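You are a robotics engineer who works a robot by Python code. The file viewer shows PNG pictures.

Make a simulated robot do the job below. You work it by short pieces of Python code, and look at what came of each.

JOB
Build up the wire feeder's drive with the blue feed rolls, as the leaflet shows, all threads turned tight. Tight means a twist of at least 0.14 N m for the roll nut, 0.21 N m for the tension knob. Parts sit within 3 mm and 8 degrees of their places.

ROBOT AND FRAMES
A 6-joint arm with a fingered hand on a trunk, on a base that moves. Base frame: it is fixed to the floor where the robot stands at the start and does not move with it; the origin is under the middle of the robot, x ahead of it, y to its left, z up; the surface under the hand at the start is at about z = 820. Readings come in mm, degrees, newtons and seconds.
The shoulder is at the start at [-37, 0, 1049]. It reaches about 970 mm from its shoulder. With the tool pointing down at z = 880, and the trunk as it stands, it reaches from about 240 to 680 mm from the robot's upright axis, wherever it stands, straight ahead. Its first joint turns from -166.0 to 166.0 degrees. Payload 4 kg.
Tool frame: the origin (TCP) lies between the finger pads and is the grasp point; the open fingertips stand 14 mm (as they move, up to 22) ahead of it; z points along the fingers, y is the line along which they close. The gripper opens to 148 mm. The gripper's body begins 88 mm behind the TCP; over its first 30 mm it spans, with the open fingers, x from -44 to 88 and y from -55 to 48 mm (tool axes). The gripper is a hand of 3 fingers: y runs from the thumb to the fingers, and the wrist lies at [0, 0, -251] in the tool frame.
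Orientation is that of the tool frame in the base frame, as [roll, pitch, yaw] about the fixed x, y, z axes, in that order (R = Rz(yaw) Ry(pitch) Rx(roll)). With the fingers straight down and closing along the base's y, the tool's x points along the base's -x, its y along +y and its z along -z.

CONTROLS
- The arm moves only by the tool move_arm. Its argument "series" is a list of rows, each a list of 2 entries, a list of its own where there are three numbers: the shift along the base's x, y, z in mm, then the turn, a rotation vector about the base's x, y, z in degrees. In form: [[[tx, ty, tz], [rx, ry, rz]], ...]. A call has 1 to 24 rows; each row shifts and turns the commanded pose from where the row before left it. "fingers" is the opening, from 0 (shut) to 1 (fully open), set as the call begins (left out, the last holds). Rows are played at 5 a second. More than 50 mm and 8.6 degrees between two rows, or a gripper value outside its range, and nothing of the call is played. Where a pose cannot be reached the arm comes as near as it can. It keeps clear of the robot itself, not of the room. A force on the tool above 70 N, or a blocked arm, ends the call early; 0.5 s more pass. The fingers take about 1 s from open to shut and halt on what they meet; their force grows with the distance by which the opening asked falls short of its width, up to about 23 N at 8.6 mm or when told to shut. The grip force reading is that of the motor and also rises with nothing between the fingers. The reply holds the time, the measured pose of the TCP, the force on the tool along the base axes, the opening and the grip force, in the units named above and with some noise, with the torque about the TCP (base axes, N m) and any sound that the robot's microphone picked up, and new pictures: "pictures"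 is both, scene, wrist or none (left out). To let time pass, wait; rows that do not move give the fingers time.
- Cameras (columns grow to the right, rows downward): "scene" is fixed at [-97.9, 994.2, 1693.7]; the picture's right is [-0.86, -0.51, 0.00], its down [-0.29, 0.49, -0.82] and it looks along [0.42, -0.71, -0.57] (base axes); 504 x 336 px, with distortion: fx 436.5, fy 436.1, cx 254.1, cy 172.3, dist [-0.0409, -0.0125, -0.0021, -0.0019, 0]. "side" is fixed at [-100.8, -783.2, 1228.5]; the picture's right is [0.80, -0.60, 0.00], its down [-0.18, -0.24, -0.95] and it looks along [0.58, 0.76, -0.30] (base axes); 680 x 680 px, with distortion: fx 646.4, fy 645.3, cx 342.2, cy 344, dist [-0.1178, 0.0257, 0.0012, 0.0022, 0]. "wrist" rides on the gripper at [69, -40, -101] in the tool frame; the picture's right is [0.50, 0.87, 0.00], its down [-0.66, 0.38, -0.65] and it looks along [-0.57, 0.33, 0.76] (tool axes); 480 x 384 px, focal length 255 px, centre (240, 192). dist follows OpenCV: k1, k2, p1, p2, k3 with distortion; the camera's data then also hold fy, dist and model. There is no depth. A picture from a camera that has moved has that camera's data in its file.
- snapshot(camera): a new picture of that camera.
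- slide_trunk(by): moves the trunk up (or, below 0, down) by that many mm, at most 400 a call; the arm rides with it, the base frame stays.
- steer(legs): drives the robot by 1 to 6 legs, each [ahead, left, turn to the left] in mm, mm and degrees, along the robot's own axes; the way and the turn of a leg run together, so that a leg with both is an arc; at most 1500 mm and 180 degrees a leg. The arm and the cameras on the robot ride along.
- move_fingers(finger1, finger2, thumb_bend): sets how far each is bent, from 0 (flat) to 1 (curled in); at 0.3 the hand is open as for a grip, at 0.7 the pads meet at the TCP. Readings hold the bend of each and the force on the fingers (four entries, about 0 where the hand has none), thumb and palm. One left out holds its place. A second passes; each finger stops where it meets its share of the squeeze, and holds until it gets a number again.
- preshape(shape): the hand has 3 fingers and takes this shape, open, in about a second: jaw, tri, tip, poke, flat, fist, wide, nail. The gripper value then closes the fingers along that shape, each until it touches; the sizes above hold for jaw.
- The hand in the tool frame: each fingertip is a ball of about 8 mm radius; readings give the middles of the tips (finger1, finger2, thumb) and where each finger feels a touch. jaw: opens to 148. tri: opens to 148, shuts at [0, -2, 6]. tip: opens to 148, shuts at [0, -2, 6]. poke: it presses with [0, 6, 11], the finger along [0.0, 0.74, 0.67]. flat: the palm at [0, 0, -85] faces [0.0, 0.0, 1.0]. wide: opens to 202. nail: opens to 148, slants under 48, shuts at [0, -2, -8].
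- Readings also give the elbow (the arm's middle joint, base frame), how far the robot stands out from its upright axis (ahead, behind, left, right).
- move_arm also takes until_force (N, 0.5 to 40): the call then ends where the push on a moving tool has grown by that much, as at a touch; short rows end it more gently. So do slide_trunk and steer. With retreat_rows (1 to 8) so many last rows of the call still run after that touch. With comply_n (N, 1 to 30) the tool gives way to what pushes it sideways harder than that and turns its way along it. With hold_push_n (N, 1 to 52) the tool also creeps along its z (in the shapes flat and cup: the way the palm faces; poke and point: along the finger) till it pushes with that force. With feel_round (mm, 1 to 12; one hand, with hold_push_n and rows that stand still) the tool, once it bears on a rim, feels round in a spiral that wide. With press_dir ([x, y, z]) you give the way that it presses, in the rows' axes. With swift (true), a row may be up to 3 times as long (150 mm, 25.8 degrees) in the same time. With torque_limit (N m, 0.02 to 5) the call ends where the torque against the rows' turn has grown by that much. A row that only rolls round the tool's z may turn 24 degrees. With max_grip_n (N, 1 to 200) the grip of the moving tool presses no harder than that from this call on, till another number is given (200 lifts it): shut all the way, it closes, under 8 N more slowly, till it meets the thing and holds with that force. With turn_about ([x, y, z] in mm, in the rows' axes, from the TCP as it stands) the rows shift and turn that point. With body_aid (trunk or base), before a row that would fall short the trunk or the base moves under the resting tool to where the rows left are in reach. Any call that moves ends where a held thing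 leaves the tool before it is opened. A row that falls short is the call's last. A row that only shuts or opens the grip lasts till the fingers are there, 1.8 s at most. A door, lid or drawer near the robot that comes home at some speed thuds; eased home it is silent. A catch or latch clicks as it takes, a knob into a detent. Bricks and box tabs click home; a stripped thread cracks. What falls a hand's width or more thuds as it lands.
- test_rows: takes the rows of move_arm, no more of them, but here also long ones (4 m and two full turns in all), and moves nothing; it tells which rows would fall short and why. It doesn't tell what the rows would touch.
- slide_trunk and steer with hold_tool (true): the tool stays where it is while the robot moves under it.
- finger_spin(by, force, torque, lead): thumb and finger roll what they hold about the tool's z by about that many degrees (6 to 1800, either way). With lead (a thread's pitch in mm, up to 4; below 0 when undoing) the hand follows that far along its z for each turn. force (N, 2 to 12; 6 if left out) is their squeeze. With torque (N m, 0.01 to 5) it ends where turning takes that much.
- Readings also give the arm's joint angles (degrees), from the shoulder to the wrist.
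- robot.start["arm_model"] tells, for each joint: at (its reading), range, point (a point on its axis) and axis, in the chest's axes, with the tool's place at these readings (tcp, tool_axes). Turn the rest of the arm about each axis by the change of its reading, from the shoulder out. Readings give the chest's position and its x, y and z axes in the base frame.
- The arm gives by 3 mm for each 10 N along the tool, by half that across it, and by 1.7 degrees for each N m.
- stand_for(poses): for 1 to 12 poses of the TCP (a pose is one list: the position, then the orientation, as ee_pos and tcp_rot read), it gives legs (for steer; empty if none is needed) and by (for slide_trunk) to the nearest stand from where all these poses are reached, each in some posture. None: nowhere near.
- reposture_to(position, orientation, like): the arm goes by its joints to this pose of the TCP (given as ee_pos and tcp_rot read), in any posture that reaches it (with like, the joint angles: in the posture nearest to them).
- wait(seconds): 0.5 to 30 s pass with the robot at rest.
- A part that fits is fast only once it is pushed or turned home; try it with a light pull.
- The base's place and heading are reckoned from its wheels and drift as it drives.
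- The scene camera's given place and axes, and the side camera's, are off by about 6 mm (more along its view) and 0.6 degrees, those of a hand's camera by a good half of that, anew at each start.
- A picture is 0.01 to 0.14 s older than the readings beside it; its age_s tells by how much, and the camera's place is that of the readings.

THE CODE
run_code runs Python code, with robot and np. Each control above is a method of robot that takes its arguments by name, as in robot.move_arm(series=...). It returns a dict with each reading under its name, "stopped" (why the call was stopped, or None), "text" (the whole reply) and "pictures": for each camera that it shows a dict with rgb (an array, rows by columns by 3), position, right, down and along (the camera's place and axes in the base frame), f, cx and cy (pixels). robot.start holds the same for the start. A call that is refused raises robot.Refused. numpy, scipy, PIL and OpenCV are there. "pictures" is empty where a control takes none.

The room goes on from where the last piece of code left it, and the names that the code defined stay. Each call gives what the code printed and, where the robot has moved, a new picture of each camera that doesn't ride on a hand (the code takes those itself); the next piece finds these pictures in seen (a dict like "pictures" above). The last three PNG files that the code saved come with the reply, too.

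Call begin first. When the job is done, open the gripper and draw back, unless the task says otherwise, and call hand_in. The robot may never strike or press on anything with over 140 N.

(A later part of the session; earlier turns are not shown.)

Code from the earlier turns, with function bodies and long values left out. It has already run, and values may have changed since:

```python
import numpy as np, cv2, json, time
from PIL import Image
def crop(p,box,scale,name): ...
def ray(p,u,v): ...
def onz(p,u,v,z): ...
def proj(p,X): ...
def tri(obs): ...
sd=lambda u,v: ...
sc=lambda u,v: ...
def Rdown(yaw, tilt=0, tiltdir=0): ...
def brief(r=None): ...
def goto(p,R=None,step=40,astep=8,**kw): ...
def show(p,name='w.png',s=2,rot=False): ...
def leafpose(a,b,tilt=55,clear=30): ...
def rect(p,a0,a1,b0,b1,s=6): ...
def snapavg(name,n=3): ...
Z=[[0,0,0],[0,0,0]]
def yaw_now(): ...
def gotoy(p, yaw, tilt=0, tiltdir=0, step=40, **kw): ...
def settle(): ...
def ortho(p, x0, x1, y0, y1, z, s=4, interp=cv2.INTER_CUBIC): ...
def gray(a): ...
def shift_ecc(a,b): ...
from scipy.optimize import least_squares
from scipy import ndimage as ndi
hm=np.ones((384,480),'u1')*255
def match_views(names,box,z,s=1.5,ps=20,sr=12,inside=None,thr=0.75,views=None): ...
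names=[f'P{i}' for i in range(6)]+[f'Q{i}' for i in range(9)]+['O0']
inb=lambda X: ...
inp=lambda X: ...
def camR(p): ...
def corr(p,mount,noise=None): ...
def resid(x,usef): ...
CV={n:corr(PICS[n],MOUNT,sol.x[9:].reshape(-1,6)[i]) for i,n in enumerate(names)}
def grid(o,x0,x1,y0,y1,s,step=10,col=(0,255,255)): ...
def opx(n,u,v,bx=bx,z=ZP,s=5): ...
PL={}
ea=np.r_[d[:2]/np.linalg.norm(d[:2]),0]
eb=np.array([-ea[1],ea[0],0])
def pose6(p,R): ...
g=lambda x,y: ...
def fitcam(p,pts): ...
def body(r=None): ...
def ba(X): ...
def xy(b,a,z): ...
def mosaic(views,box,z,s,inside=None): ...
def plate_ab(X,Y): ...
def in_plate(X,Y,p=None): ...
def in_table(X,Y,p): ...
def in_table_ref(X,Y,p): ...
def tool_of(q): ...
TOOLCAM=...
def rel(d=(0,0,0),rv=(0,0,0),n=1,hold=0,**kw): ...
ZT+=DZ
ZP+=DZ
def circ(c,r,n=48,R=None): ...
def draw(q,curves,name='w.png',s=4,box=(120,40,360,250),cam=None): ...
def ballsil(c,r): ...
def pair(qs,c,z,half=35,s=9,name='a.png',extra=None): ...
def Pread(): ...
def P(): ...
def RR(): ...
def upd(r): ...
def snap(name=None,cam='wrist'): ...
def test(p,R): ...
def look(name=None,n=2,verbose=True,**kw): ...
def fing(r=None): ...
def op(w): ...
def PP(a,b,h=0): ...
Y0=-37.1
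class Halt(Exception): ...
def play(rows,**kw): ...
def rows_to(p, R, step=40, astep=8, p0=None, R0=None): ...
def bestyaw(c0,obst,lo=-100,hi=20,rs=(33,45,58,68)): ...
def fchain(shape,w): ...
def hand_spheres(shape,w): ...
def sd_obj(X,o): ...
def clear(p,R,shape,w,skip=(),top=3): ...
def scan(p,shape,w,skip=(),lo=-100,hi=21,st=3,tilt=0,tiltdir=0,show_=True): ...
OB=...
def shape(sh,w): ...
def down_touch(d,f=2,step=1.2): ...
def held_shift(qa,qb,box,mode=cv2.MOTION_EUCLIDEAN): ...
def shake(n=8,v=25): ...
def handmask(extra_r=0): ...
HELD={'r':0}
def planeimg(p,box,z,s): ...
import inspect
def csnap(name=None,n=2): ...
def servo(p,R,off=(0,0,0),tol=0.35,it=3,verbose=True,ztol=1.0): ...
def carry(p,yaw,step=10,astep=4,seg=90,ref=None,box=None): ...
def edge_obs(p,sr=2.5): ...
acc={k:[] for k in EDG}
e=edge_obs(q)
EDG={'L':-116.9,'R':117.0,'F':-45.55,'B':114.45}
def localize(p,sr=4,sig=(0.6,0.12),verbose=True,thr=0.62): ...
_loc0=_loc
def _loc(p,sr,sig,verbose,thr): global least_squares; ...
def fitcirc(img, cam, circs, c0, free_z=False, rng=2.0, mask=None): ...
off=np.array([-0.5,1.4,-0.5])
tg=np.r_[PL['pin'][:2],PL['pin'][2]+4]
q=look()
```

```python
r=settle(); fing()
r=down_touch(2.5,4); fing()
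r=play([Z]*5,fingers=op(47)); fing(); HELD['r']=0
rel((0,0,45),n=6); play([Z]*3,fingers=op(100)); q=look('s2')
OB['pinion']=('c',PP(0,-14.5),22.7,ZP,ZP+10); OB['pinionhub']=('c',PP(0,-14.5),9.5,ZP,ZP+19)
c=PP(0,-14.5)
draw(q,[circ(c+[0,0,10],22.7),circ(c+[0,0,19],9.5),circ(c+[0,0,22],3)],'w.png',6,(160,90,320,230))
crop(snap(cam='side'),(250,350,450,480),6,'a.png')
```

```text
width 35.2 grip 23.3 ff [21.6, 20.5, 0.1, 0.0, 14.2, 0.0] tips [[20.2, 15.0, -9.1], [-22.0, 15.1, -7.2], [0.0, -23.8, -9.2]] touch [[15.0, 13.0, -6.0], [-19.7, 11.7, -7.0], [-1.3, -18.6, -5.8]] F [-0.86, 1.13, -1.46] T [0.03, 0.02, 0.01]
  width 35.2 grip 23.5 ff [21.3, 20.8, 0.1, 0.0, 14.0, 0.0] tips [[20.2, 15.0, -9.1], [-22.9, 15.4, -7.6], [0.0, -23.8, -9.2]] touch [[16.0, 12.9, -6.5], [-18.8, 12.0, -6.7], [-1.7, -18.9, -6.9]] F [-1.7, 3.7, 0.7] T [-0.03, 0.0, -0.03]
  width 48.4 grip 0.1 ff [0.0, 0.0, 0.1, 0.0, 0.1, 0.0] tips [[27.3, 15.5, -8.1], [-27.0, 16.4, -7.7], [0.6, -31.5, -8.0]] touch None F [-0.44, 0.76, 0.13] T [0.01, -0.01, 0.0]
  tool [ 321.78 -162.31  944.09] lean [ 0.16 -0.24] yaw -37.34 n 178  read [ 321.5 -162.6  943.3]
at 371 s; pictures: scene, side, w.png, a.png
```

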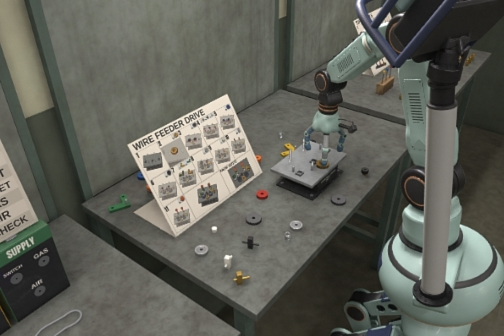

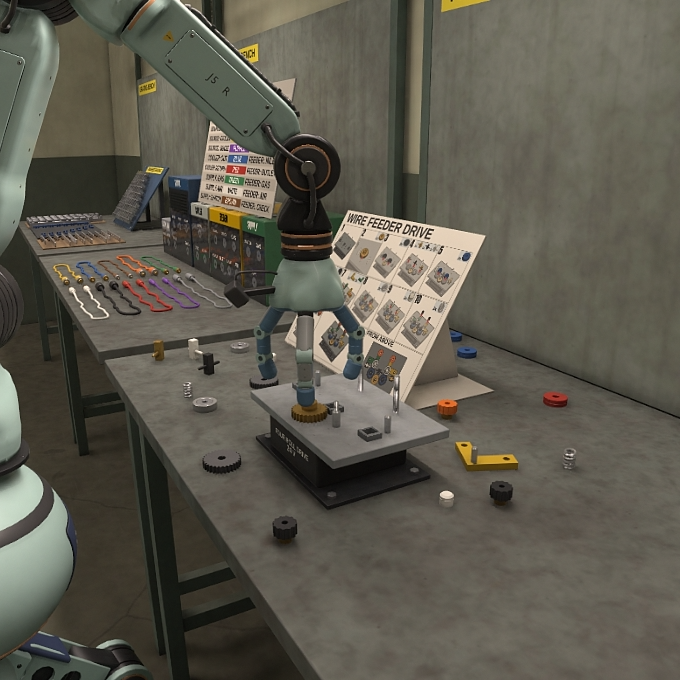

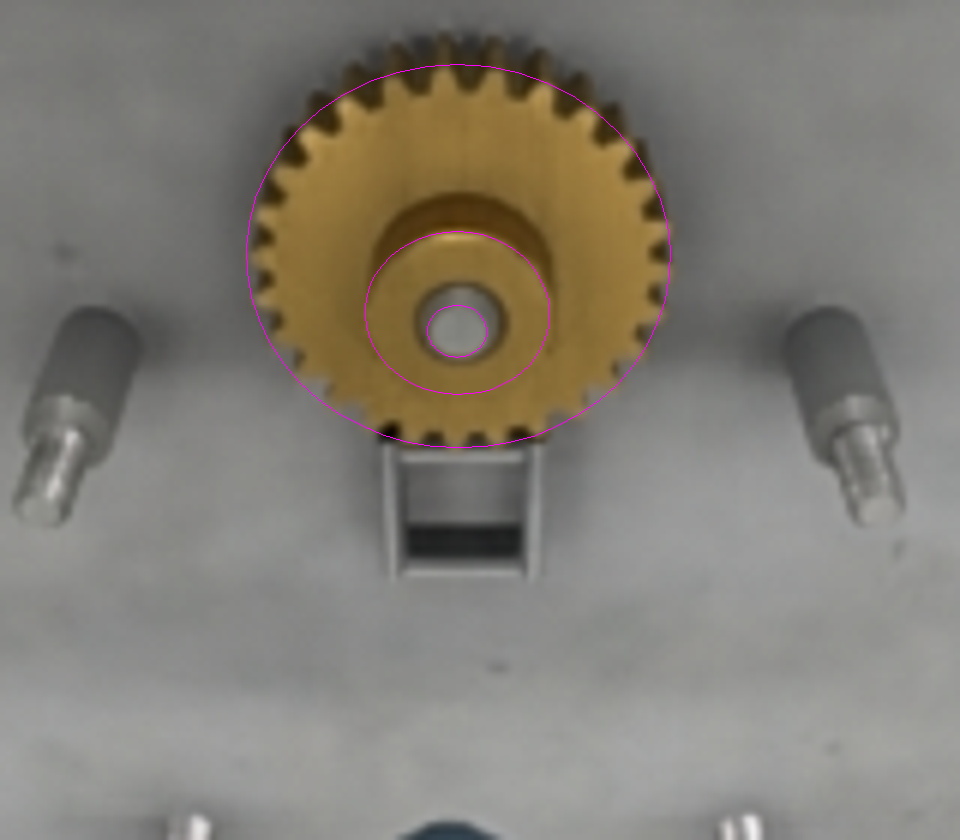

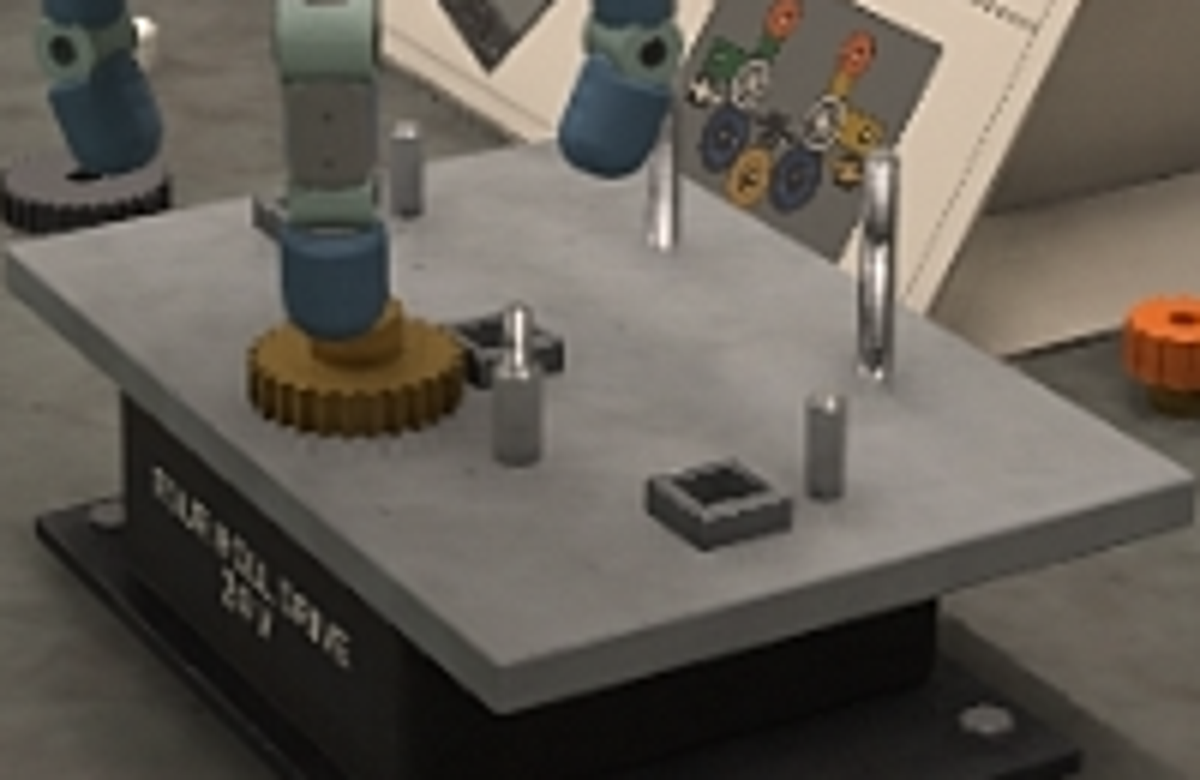

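```python
def press(c,ztop,w,yaw,f=12,sh='tip',dz=15.2,skip=(),secs=4):
    c=np.array(c[:2]); print('clear',clear(np.r_[c,ztop+dz],Rdown(yaw),sh,w,skip))
    shape(sh,w); gotoy(np.r_[c,max(P()[2],ztop+dz+12)],yaw); gotoy(np.r_[c,ztop+dz+7],yaw,step=15); servo(np.r_[c,ztop+dz+6],Rdown(yaw),tol=0.6,it=2)
    down_touch(10,2); q=look(verbose=False); z0=q['T'][2]
    r=play([Z]*secs*2,hold_push_n=f); fing(); q=look(verbose=False); print('touch at',z0-dz-ZP,'pressed at',q['T'][2]-dz-ZP)
    rel((0,0,12),n=3)
press(PP(0,-14.5),ZP+10,24,Y0,skip=('pin',))
gotoy(np.r_[P()[:2],985],Y0); gotoy((423,124,985),Y0,fingers=op(90)); gotoy((423,124,890),Y0); settle(); qa=look()
pk=pair([qa],(423,124),ZT+10,half=35,s=12)
print(fitcirc(qa['rgb'],qa,[(0,4.9,1,0,360)],(423.3,123.7,ZT+10)))
for w in (48,54): scan((423.3,123.7,ZT+2),'nail',w,skip=('gear2',))
```

```text
clear [(3.8, 'sockC'), (10.5, 'plate'), (18.8, 'shL')]
  servo err [-0.32 -0.05  0.55] rot [-0.22 -0.2   0.1 ] iters 1 n 97 med 0.34
STOPPED stopped in row 8: the force on the tool changed by as much as was asked; the commanded pose now lies on the row's line, as far along as the tool got
  width 23.5 grip 0.0 ff [5.1, 5.5, 0.0, 0.1, 0.1, 0.0] tips [[16.9, 10.4, 6.5], [-17.3, 9.5, 5.8], [-0.7, -19.8, 6.4]] touch [[16.2, 9.4, 15.1], [-15.6, 7.8, 14.5], None] F [-0.2, 0.23, 10.91] T [0.03, -0.07, 0.02]
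touch at 9.51619032420001 pressed at 9.355458568500808
  tool [423.99 123.91 890.81] lean [-0.18 -0.38] yaw -36.92 n 230  read [423.1 124.3 890.8]
(array([423.3 , 123.8 , 830.47]), np.float32(0.9456629))
best yaw -79 [(49.7, 'bear1'), (50.1, 'red1')] | all [(-100, 42.8), (-91, 44.6), (-82, 48.4), (-73, 49.4), (-64, 42.1), (-55, 37.1), (-46, 35.3), (-37, 36.1), (-28, 38.3), (-19, 42.0), (-10, 47.1), (-1, 47.5), (8, 44.0), (17, 42.7)]
best yaw -7 [(50.2, 'gblack'), (50.3, 'red1')] | all [(-100, 42.5), (-91, 44.3), (-82, 48.1), (-73, 49.4), (-64, 43.1), (-55, 38.4), (-46, 36.8), (-37, 37.5), (-28, 39.7), (-19, 43.3), (-10, 48.3), (-1, 47.1), (8, 43.7), (17, 42.4)]
at 388 s; pictures: scene, side, a.png
```

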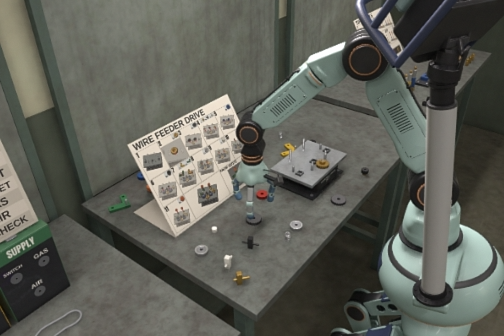

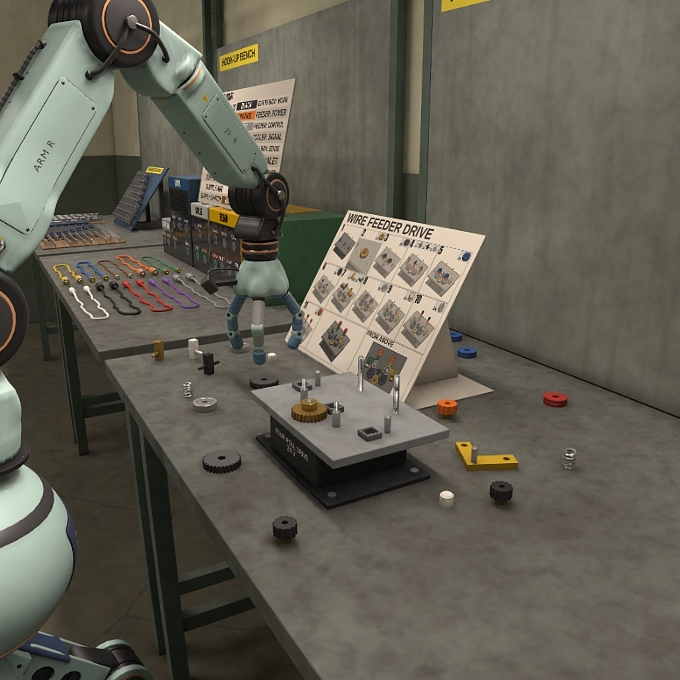

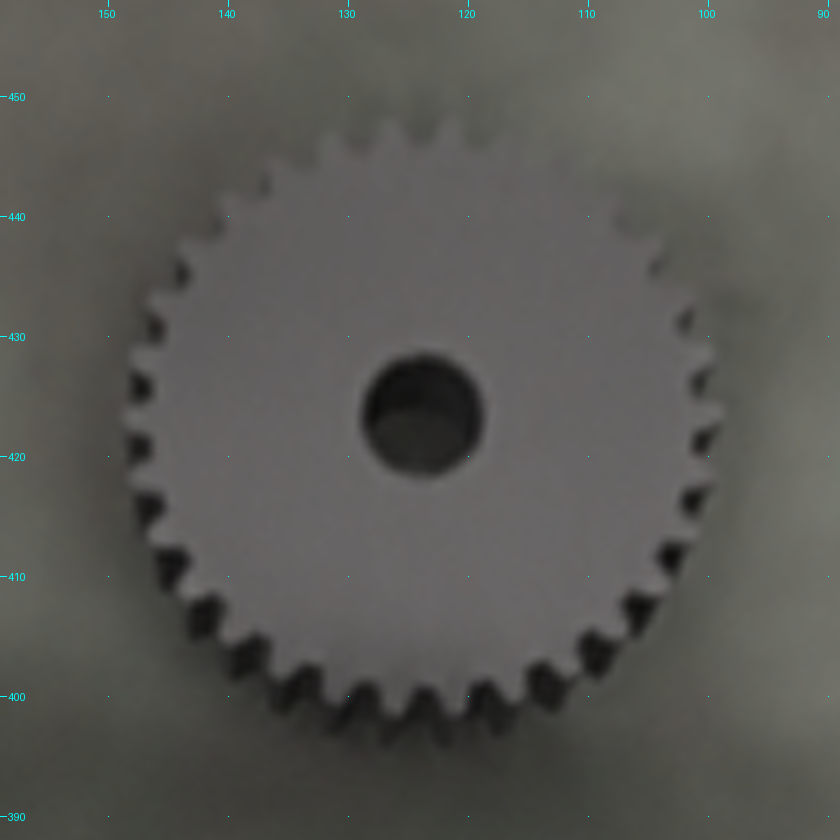

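```python
def pick_nail(c,w_open,yaw,r_held,zb=None,grip=200,push=3,skip=()):
    zb=ZT if zb is None else zb
    c=np.array(c[:2],float); print('clear',clear(np.r_[c,zb+2],Rdown(yaw),'nail',w_open,skip))
    shape('nail',w_open); gotoy(np.r_[c,max(P()[2],zb+50)],yaw); gotoy(np.r_[c,zb+36],yaw,step=20); servo(np.r_[c,zb+35],Rdown(yaw),tol=0.45,it=2)
    dz=max(0,(w_open-48)*0.75)
    gotoy(np.r_[c,zb+dz+6],yaw,step=12); q=servo(np.r_[c,zb+dz+6],Rdown(yaw),tol=0.45,it=1,ztol=2)
    down_touch(10,2); print('touch at',P()[2]-zb)
    r=play([Z]*8,fingers=0.0,max_grip_n=grip,hold_push_n=push); fing(); HELD['r']=r_held
    q=look(); zc=q['T'][2]-zb
    r=rel((0,0,8),n=3,hold=2); fing()
    return zc
def tooth_phase(img,cam,c,R,N,mask=None,sign=1,dr=0.8):
    t=np.radians(np.arange(0,360,0.5)); g=np.log(gray(img)+10)
    uv=proj(cam,np.array(c)+np.c_[np.cos(t),np.sin(t),0*t]*(R-dr))-.5
    v=ndi.map_coordinates(g,[uv[:,1],uv[:,0]],order=1); v=v-ndi.gaussian_filter1d(v,12,mode='wrap')
    if mask is not None: v=v*(mask[uv[:,1].astype(int),uv[:,0].astype(int)]>0)
    F_=[(abs((v*np.exp(1j*n*t)).sum()),n) for n in range(24,35)]
    return (np.degrees(np.angle(sign*(v*np.exp(1j*N*t)).sum()))/N)%(360/N),max(F_)
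print('gear on bench',tooth_phase(qa['rgb'],qa,(423.3,123.8,ZT+10),25,30))
print('pinion',tooth_phase(CV['s2']['rgb'],CV['s2'],PP(0,-14.5,10),22.7,28))
for h in (6,8,10,12): print(h,end=' '); scan(PP(-43,0,h),'nail',42,skip=('shL',),lo=-130,hi=0,st=2)
zc=pick_nail((423.3,123.8),53,-37,28,skip=('gear2',)); del OB['gear2']
qg=csnap(); draw(qg,[circ((0,0,zc-10),25),circ((0,0,zc-10),5.1)],'w.png',6,(160,120,320,240),cam=TOOLCAM)
```

```text
gear on bench (np.float64(6.348037573633907), (np.float64(106.33560672988548), 30))
pinion (np.float64(6.28445025909968), (np.float64(106.78109463268486), 27))
6 best yaw -72 [(1.6, 'sockL'), (2.3, 'pinion')] | all [(-130, -6.2), (-124, -4.8), (-118, -4.5), (-112, -3.0), (-106, -0.6), (-100, 0.6), (-94, 1.4), (-88, 0.8), (-82, 0.3), (-76, 0.7), (-70, 1.4), (-64, -1.2), (-58, -3.4), (-52, -4.7), (-46, -4.8), (-40, -6.9), (-34, -8.8), (-28, -9.7), (-22, -9.5), (-16, -8.7), (-10, -6.2), (-4, -4.8)]
8 best yaw -72 [(3.2, 'pinion'), (3.3, 'sockL')] | all [(-130, -5.0), (-124, -2.8), (-118, -2.6), (-112, -1.4), (-106, 0.5), (-100, 2.4), (-94, 3.1), (-88, 2.5), (-82, 2.2), (-76, 2.5), (-70, 2.3), (-64, -0.0), (-58, -1.8), (-52, -2.7), (-46, -2.8), (-40, -5.7), (-34, -7.5), (-28, -8.2), (-22, -8.0), (-16, -7.0), (-10, -5.0), (-4, -2.8)]
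10 best yaw -94 [(4.9, 'sockC'), (4.9, 'sockL')] | all [(-130, -3.5), (-124, -0.8), (-118, -0.7), (-112, 0.3), (-106, 1.9), (-100, 4.1), (-94, 4.9), (-88, 4.4), (-82, 4.0), (-76, 4.2), (-70, 3.5), (-64, 1.4), (-58, -0.1), (-52, -0.7), (-46, -1.5), (-40, -4.1), (-34, -5.7), (-28, -6.4), (-22, -6.2), (-16, -5.5), (-10, -3.5), (-4, -0.8)]
12 best yaw -94 [(6.6, 'sockC'), (6.7, 'sockL')] | all [(-130, -2.2), (-124, 0.4), (-118, 1.3), (-112, 2.1), (-106, 3.5), (-100, 5.4), (-94, 6.6), (-88, 6.1), (-82, 5.7), (-76, 6.0), (-70, 4.9), (-64, 3.1), (-58, 1.8), (-52, 1.2), (-46, -0.3), (-40, -2.6), (-34, -3.9), (-28, -4.6), (-22, -4.5), (-16, -3.7), (-10, -2.2), (-4, 0.4)]
clear [(37.2, 'gblack'), (66.2, 'bear1'), (73.5, 'red1')]
  servo err [ 0.08  0.4  -0.73] rot [-0.39 -0.   -0.07] iters 0 n 162 med 0.28
  servo err [ 0.46 -0.01 -0.24] rot [ 0.24 -0.15 -0.04] iters 1 n 138 med 0.36
STOPPED stopped in row 8: the force on the tool changed by as much as was asked; the commanded pose now lies on the row's line, as far along as the tool got
touch at 2.8345197649822467
  width 40.3 grip 23.4 ff [17.0, 18.2, 0.0, 0.0, 17.3, 0.0] tips [[22.8, 12.6, -9.9], [-24.1, 14.0, -10.0], [-0.1, -29.9, -8.3]] touch [[18.7, 10.8, -5.2], [-20.5, 9.2, -5.6], [-1.2, -24.5, -5.8]] F [-0.22, -0.15, 3.15] T [0.06, 0.02, 0.04]
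  tool [423.01 123.86 822.4 ] lean [-0.09 -0.29] yaw -36.96 n 99  read [423.  125.9 823.2]
  width 39.2 grip 23.3 ff [15.5, 17.3, 0.0, 0.1, 16.3, 0.1] tips [[21.8, 12.8, -7.8], [-24.1, 14.0, -10.0], [-0.1, -29.9, -8.3]] touch [[19.6, 10.9, -4.7], [-20.7, 9.1, -3.9], [-0.9, -24.5, -4.4]] F [-0.48, 0.05, -1.06] T [0.02, 0.01, -0.02]
at 401 s; pictures: scene, side, w.png
```

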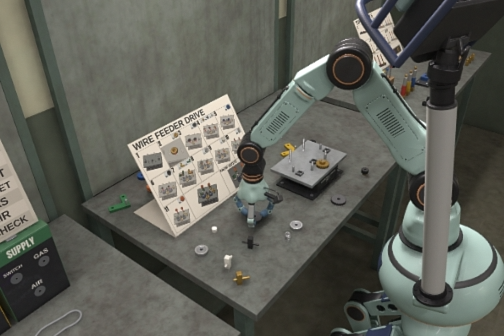

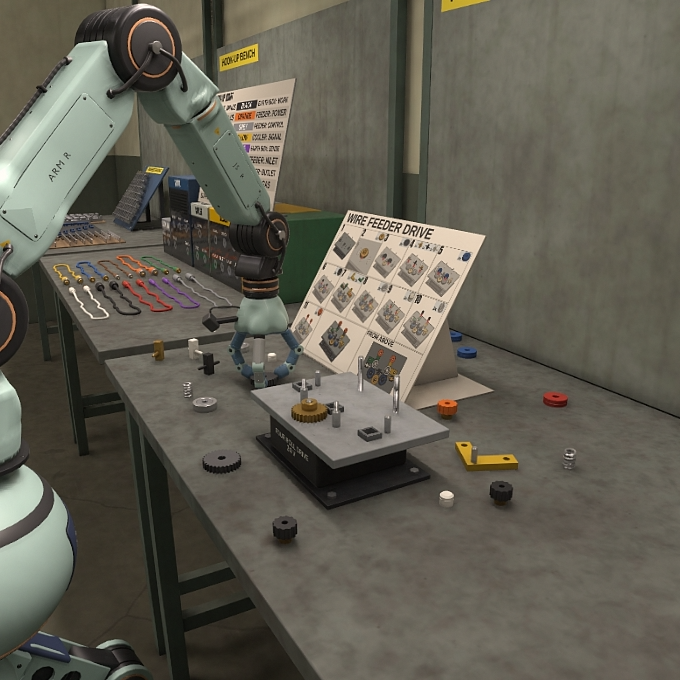

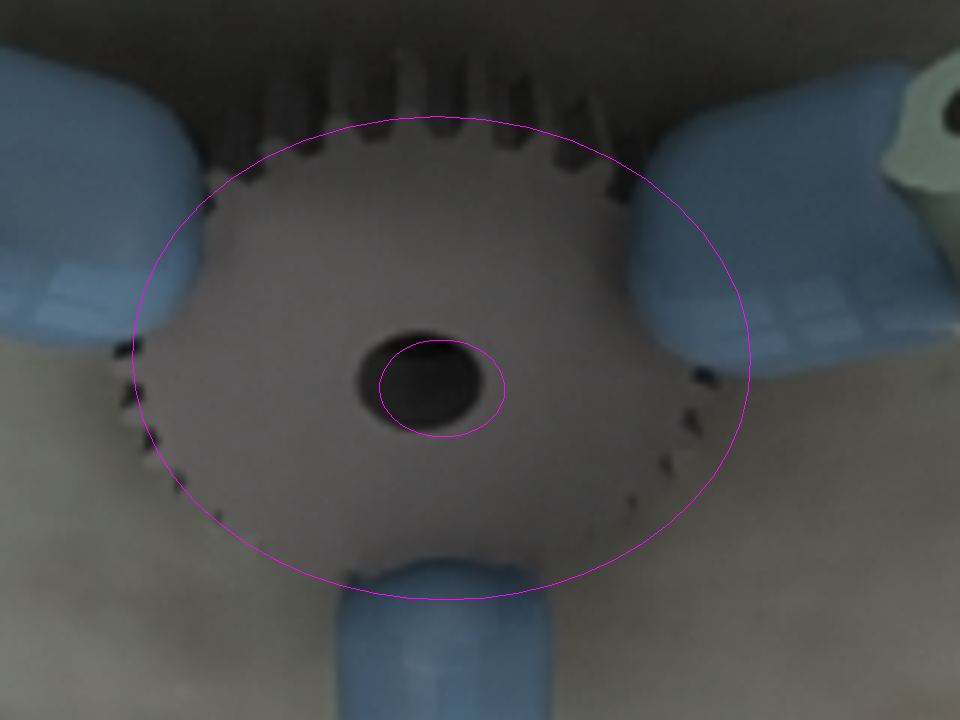

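```python
def regrip(w,push=3,grip=200):
    down_touch(12,2); play([Z]*4,fingers=op(w)); fing()
    down_touch(6,2); play([Z]*3,hold_push_n=push)
    r=play([Z]*8,fingers=0.0,max_grip_n=grip,hold_push_n=push); fing()
    q=look(); zc=q['T'][2]-ZT
    r=rel((0,0,8),n=3,hold=2); fing(); return zc
zc=regrip(48.5); print(zc)
qg=csnap(n=3); c,s_=fitcirc(qg['rgb'],TOOLCAM,[(0,5.1,1,0,360)],(0,0,zc-10.5),rng=3); print(c,s_)
draw(qg,[circ(c,25),circ(c,5.1),circ(c+[0,0,10],25)],'w.png',6,(160,120,320,240),cam=TOOLCAM)
```

```text
STOPPED stopped in row 7: the force on the tool changed by as much as was asked; the commanded pose now lies on the row's line, as far along as the tool got
  width 49.1 grip 0.1 ff [0.1, 0.1, 0.1, 0.0, 0.1, 0.1] tips [[27.2, 16.1, -7.5], [-27.6, 16.0, -8.4], [-0.5, -33.0, -7.8]] touch None F [0.19, -0.03, 0.2] T [0.04, 0.01, 0.03]
STOPPED stopped in row 4: the force on the tool changed by as much as was asked; the commanded pose now lies on the row's line, as far along as the tool got
  width 40.4 grip 23.6 ff [17.8, 18.2, 0.0, 0.1, 20.4, 0.1] tips [[23.2, 13.7, -9.5], [-24.3, 14.1, -8.5], [-0.1, -30.2, -8.0]] touch [[20.0, 10.4, -6.6], [-19.9, 10.5, -6.6], [-1.2, -25.1, -5.7]] F [-0.18, -0.12, 2.16] T [-0.12, 0.01, 0.0]
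  tool [422.94 123.76 819.14] lean [-0.19 -0.46] yaw -36.99 n 102  read [420.7 123.6 820.4]
  width 40.2 grip 22.9 ff [16.7, 18.0, 0.1, 0.1, 18.4, 0.0] tips [[22.8, 12.2, -9.1], [-24.3, 14.1, -8.5], [-0.1, -30.2, -8.0]] touch [[19.0, 10.1, -7.5], [-21.5, 10.1, -6.2], [-1.0, -25.0, -5.3]] F [0.27, 0.1, -1.18] T [-0.01, -0.01, 0.01]
-1.3243990714937581
[ -0.8   -2.2  -11.82] 0.9664519
at 410 s; pictures: scene, side, w.png
```

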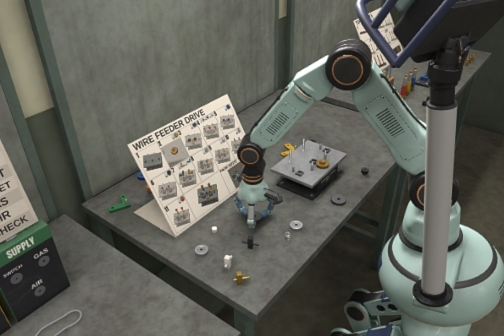

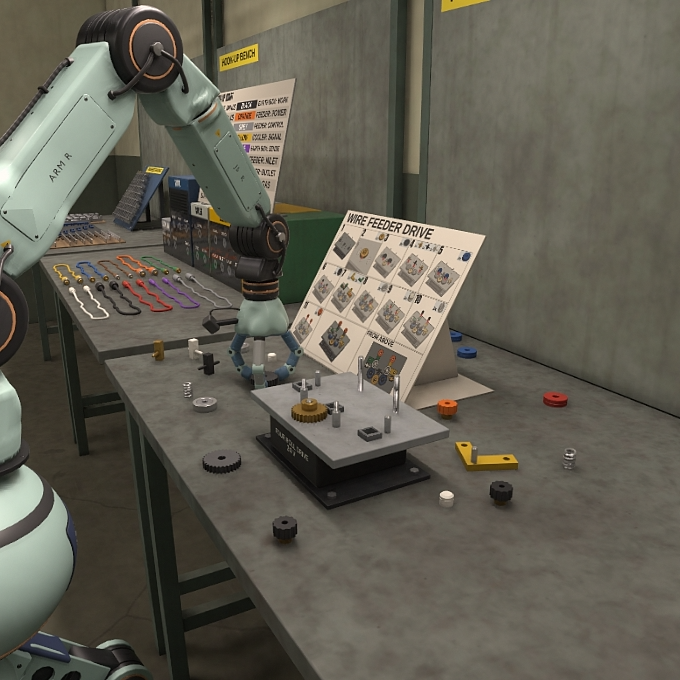

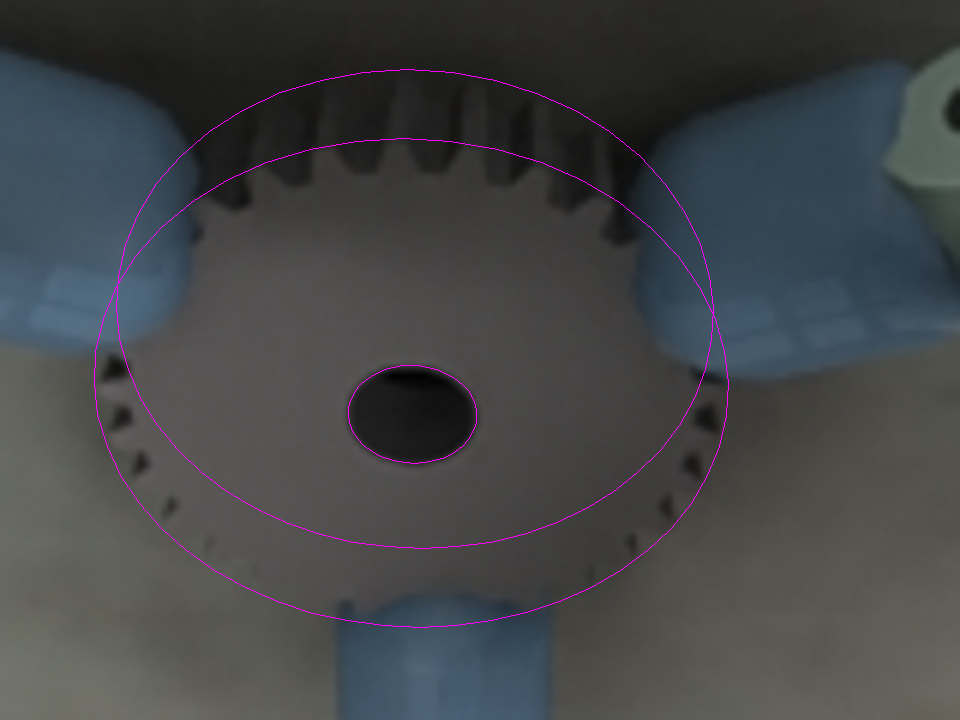

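```python
off=np.array([-0.9,-2.0,-1.5]); HB=(185,140,265,215)
thp=tooth_phase(CV['s2']['rgb'],CV['s2'],PP(0,-14.5,10),22.7,27)[0]
tg_,_=tooth_phase(qg['rgb'],TOOLCAM,c,25,30,mask=handmask()); print('pinion',thp,'gear in tool',tg_,_)
def mesh_yaw(tg_tool,thp,cg,yaw0):
    d=np.array(cg[:2])-PP(0,-14.5)[:2]; phi=np.degrees(np.arctan2(d[1],d[0])); best=None
    for y in np.arange(yaw0-6,yaw0+6,0.1):
        v=Rdown(y).apply([np.cos(np.radians(tg_tool)),np.sin(np.radians(tg_tool)),0]); thg=np.degrees(np.arctan2(v[1],v[0]))
        e=abs((((phi-thp)*27/360+(phi+180-thg)*30/360)%1)-0.5)
        if best is None or e<best[0]: best=(e,y)
    return best[1]
yg=mesh_yaw(tg_,thp,PL['shL'],-78); print(yg)
carry(np.r_[P()[:2],945],-37,ref=qg,box=HB)
carry(np.r_[PL['shL'][:2],945],yg,ref=qg,box=HB)
q=look(n=3); c2,s_=fitcirc(q['rgb'],TOOLCAM,[(0,5.1,1,0,360)],c); print(c2,s_); fing()
draw(q,[circ(c2,25),circ(c2,5.1)],'w.png',2.5,(0,0,480,384),cam=TOOLCAM)
```

```text
pinion 3.492311925164616 gear in tool 6.040426898417233 (np.float64(28.604697092781535), 29)
-72.80000000000064
   at [422. 125. 885.] w 39.8 ff 17.0 17.9 20.5  held shift px [-0.31  2.13] rot 0.1 cc 0.555
   at [423. 124. 945.] w 39.5 ff 17.3 18.1 22.0  held shift px [-0.41  2.19] rot 0.3 cc 0.474
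   at [396.  42. 945.] w 39.5 ff 15.4 18.2 22.1  held shift px [-0.75  2.09] rot -0.5 cc 0.494
   at [369. -39. 944.] w 39.5 ff 14.8 18.7 21.5  held shift px [-1.31  2.81] rot 0.4 cc 0.452
   at [ 342. -121.  945.] w 39.5 ff 15.2 19.0 21.8  held shift px [-0.64  3.45] rot -1.3 cc 0.444
  tool [ 342.74 -121.79  945.32] lean [ 0.21 -0.3 ] yaw -72.74 n 136  read [ 341.5 -121.3  945.8]
[ -1.6   -2.   -11.82] 0.61634946
  width 39.5 grip 22.4 ff [15.2, 19.0, 0.1, 0.0, 21.8, 0.0] tips [[23.6, 12.3, -8.3], [-24.2, 12.2, -9.0], [-0.1, -30.2, -8.0]] touch [[18.8, 9.6, -8.2], [-21.1, 9.7, -8.2], [-1.0, -24.8, -6.4]] F [0.0, -0.7, -0.5] T [0.0, 0.0, -0.03]
at 422 s; pictures: scene, side, w.png
```

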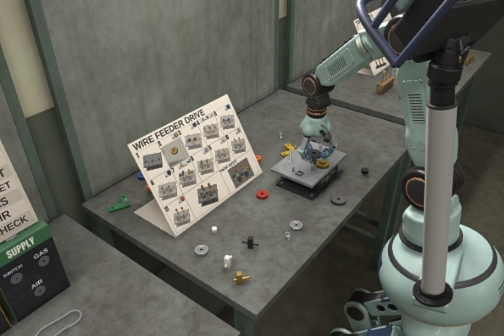

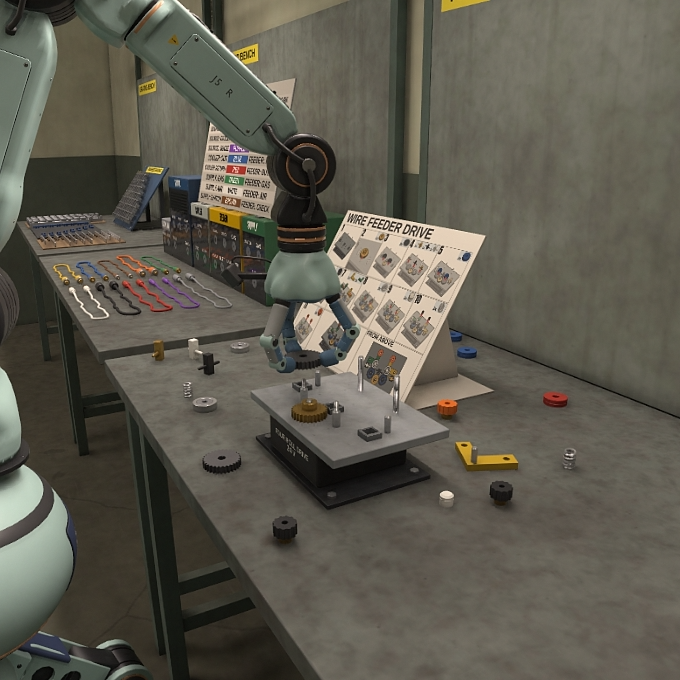

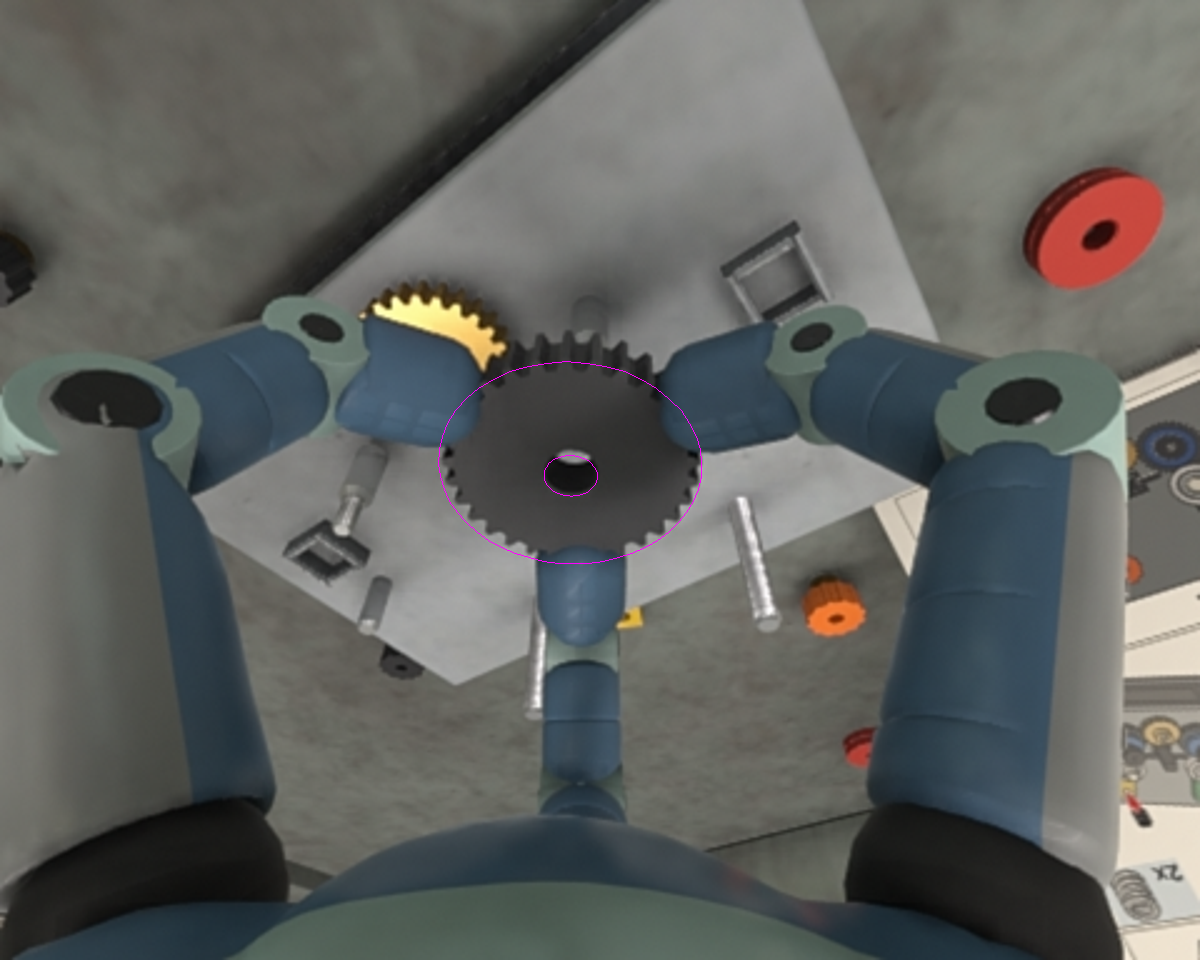

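```python
c2,s_=fitcirc(q['rgb'],TOOLCAM,[(0,5.1,1,60,240)],c); print(c2,s_)
for n in (29,30,31): print(n,tooth_phase(q['rgb'],TOOLCAM,c2,25,n,mask=handmask(),sign=-1))
Image.fromarray(np.hstack([draw(dict(qq,rgb=np.clip(qq['rgb']*1.6,0,255).astype('u1')),[circ(c2,25),circ(c2,5.1),circ(c2+[0,0,10],25)],None,6,(165,120,295,240),cam=TOOLCAM) for qq in (qg,q)])).save('w.png')
```

```text
[ -0.7   -2.4  -11.82] 0.9162565
29 (np.float64(0.8010220223638794), (np.float64(43.4182766165575), 29))
30 (np.float64(5.151678102254512), (np.float64(43.4182766165575), 29))
31 (np.float64(9.26066873667371), (np.float64(43.4182766165575), 29))
at 422 s; pictures: w.png
```

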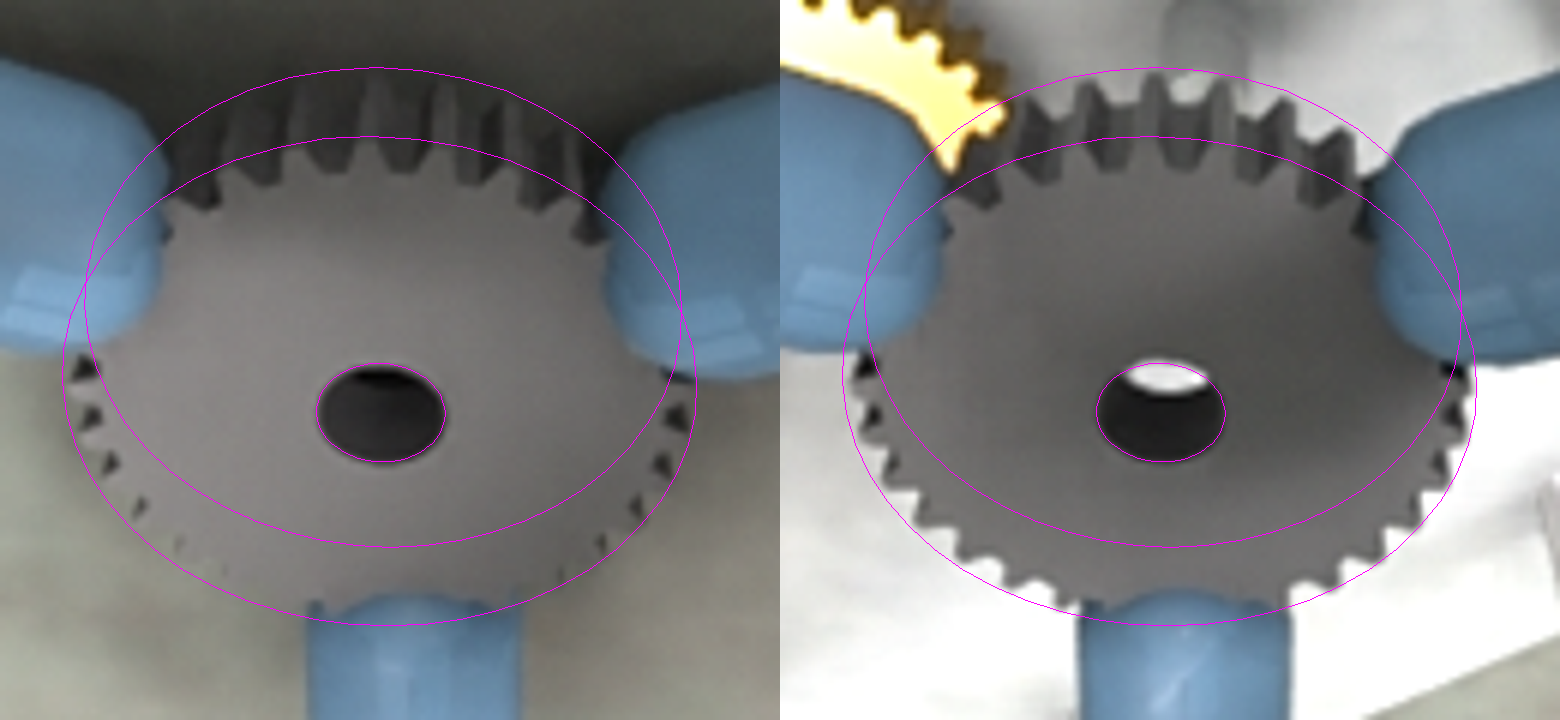

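```python
off=np.array([-1.0,-2.2,-1.5])
def lower_on(c,yaw,off,h_hover,h_end,f=3.5,zref=None):
    zref=ZP if zref is None else zref
    R=Rdown(yaw); tg=np.r_[c[:2],zref+h_hover]
    goto(tg-R.apply(off),R,step=8); q=servo(tg,R,off=off)
    r=down_touch(h_hover-h_end,f); r2=settle(); fing(); q=look(); h=(q['T']+q['TR'].apply(off))
    print('bottom height',round(h[2]-zref,2),'xy err',h[:2]-c[:2]); return q,h[2]-zref
q,h=lower_on(PL['shL'],yg,off,36,24)
q,h=lower_on(PL['shL'],yg,off,24,8); draw(q,[],'w.png')
```

```text
servo err [0.27 0.01 0.22] rot [-0.12 -0.18 -0.07] iters 0 n 134 med 0.27
  width 39.1 grip 23.0 ff [13.8, 18.8, 0.0, 0.0, 21.6, 0.0] tips [[23.6, 12.3, -8.3], [-24.2, 12.2, -9.0], [-0.1, -30.2, -8.0]] touch [[19.3, 8.9, -8.6], [-21.0, 9.0, -7.8], [-1.2, -24.7, -6.0]] F [0.02, -0.09, -1.53] T [0.0, 0.01, 0.0]
  tool [ 343.49 -118.9   913.1 ] lean [-0.13  0.1 ] yaw -72.72 n 202  read [ 342.5 -118.2  911.9]
bottom height 23.93 xy err [-0.92  0.3 ]
  servo err [0.5  0.56 0.07] rot [-0.11 -0.08 -0.08] iters 3 n 203 med 0.3
  width 43.6 grip 23.1 ff [14.0, 19.9, 0.0, 0.0, 21.7, 0.0] tips [[23.6, 12.3, -8.3], [-24.3, 13.7, -8.8], [-0.8, -29.8, -8.3]] touch [[19.0, 9.3, -8.0], [-20.4, 9.3, -9.0], [-0.9, -24.8, -5.7]] F [-0.07, -0.22, -0.97] T [0.0, -0.01, 0.02]
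  tool [ 343.84 -119.12  897.78] lean [-0.09  0.04] yaw -72.74 n 175  read [ 342.7 -118.6  898. ]
bottom height 8.62 xy err [-0.57  0.08]
at 432 s; pictures: scene, side, w.png
```

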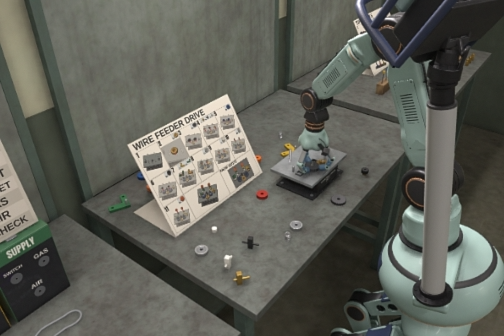

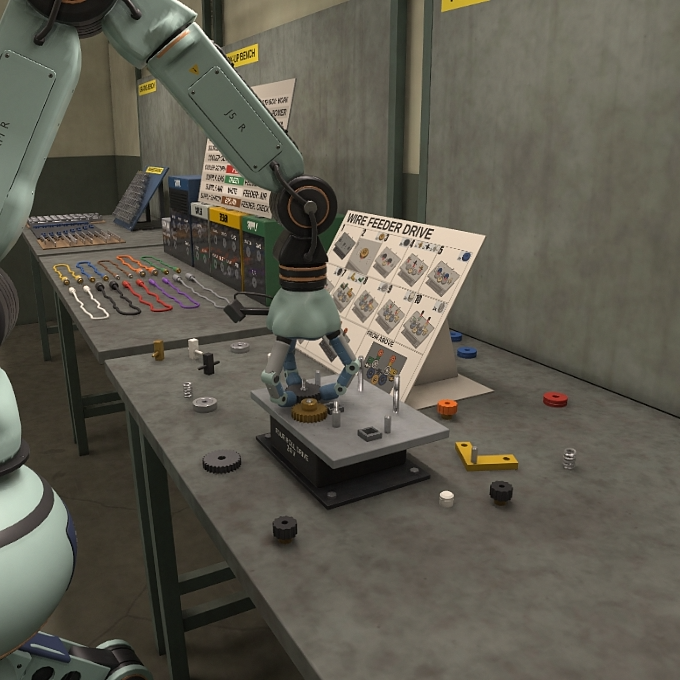

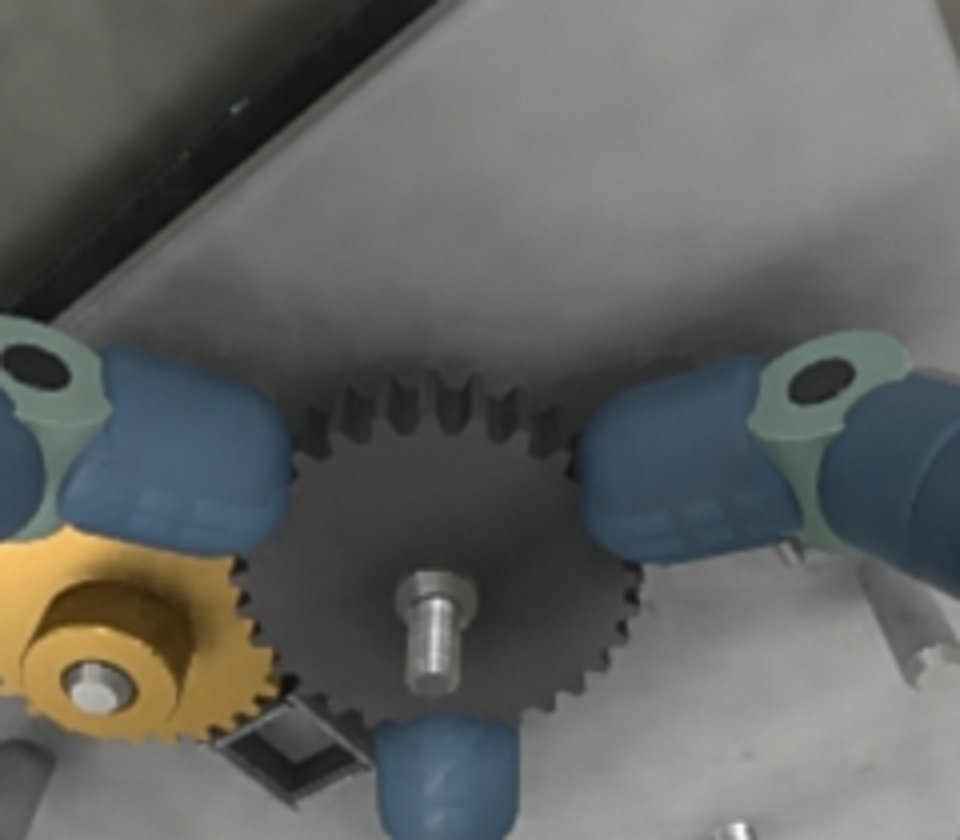

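```python
down_touch(2,3); play([Z]*5,fingers=op(50)); HELD['r']=0; fing()
rel((0,0,48),n=6); play([Z]*3,fingers=op(100)); q=look('s3a')
OB['gearL']=('c',PL['shL'],24.8,ZP,ZP+9.6)
c=PP(-43,0)
draw(q,[circ(c+[0,0,9.6],24.8),circ(c+[0,0,9.6],5.1),circ(PP(0,-14.5,9.6),22.6)],'w.png',5,(90,80,320,240))
crop(snap(cam='side'),(250,350,450,480),6,'a.png')
for w in (50,53): scan((232,-94,ZT+2),'nail',w,skip=('gear1',),lo=-200,hi=-79)
for y in (-37,-97,-157,-217): print(y,test((232,-94,ZT),Rdown(y)).split('\n')[0][:250])
```

```text
width 49.4 grip 0.1 ff [1.1, 0.0, 0.0, 0.0, 0.0, 0.0] tips [[27.9, 16.6, -7.0], [-28.0, 16.2, -7.2], [-0.9, -32.5, -6.7]] touch [[27.9, 21.5, -1.9], None, None] F [-0.05, -0.09, -0.28] T [0.06, 0.02, 0.04]
  tool [ 343.49 -119.39  943.51] lean [-0.12  0.15] yaw -72.68 n 245  read [ 343.3 -118.9  942.2]
best yaw -98 [(23.3, 'plate'), (31.4, 'foot')] | all [(-200, 9.7), (-191, 4.0), (-182, -0.2), (-173, -2.8), (-164, -4.7), (-155, -5.1), (-146, -4.0), (-137, -1.8), (-128, 1.5), (-119, 6.5), (-110, 12.9), (-101, 20.5), (-92, 19.4), (-83, 12.0)]
best yaw -98 [(23.9, 'plate'), (30.9, 'foot')] | all [(-200, 10.5), (-191, 4.9), (-182, 0.7), (-173, -2.0), (-164, -3.8), (-155, -4.2), (-146, -3.1), (-137, -0.8), (-128, 2.5), (-119, 7.3), (-110, 13.6), (-101, 21.2), (-92, 20.1), (-83, 12.7)]
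-37 every row is in reach
-97 every row is in reach
-157 every row is in reach
-217 every row is in reach
at 437 s; pictures: scene, side, w.png, a.png
```

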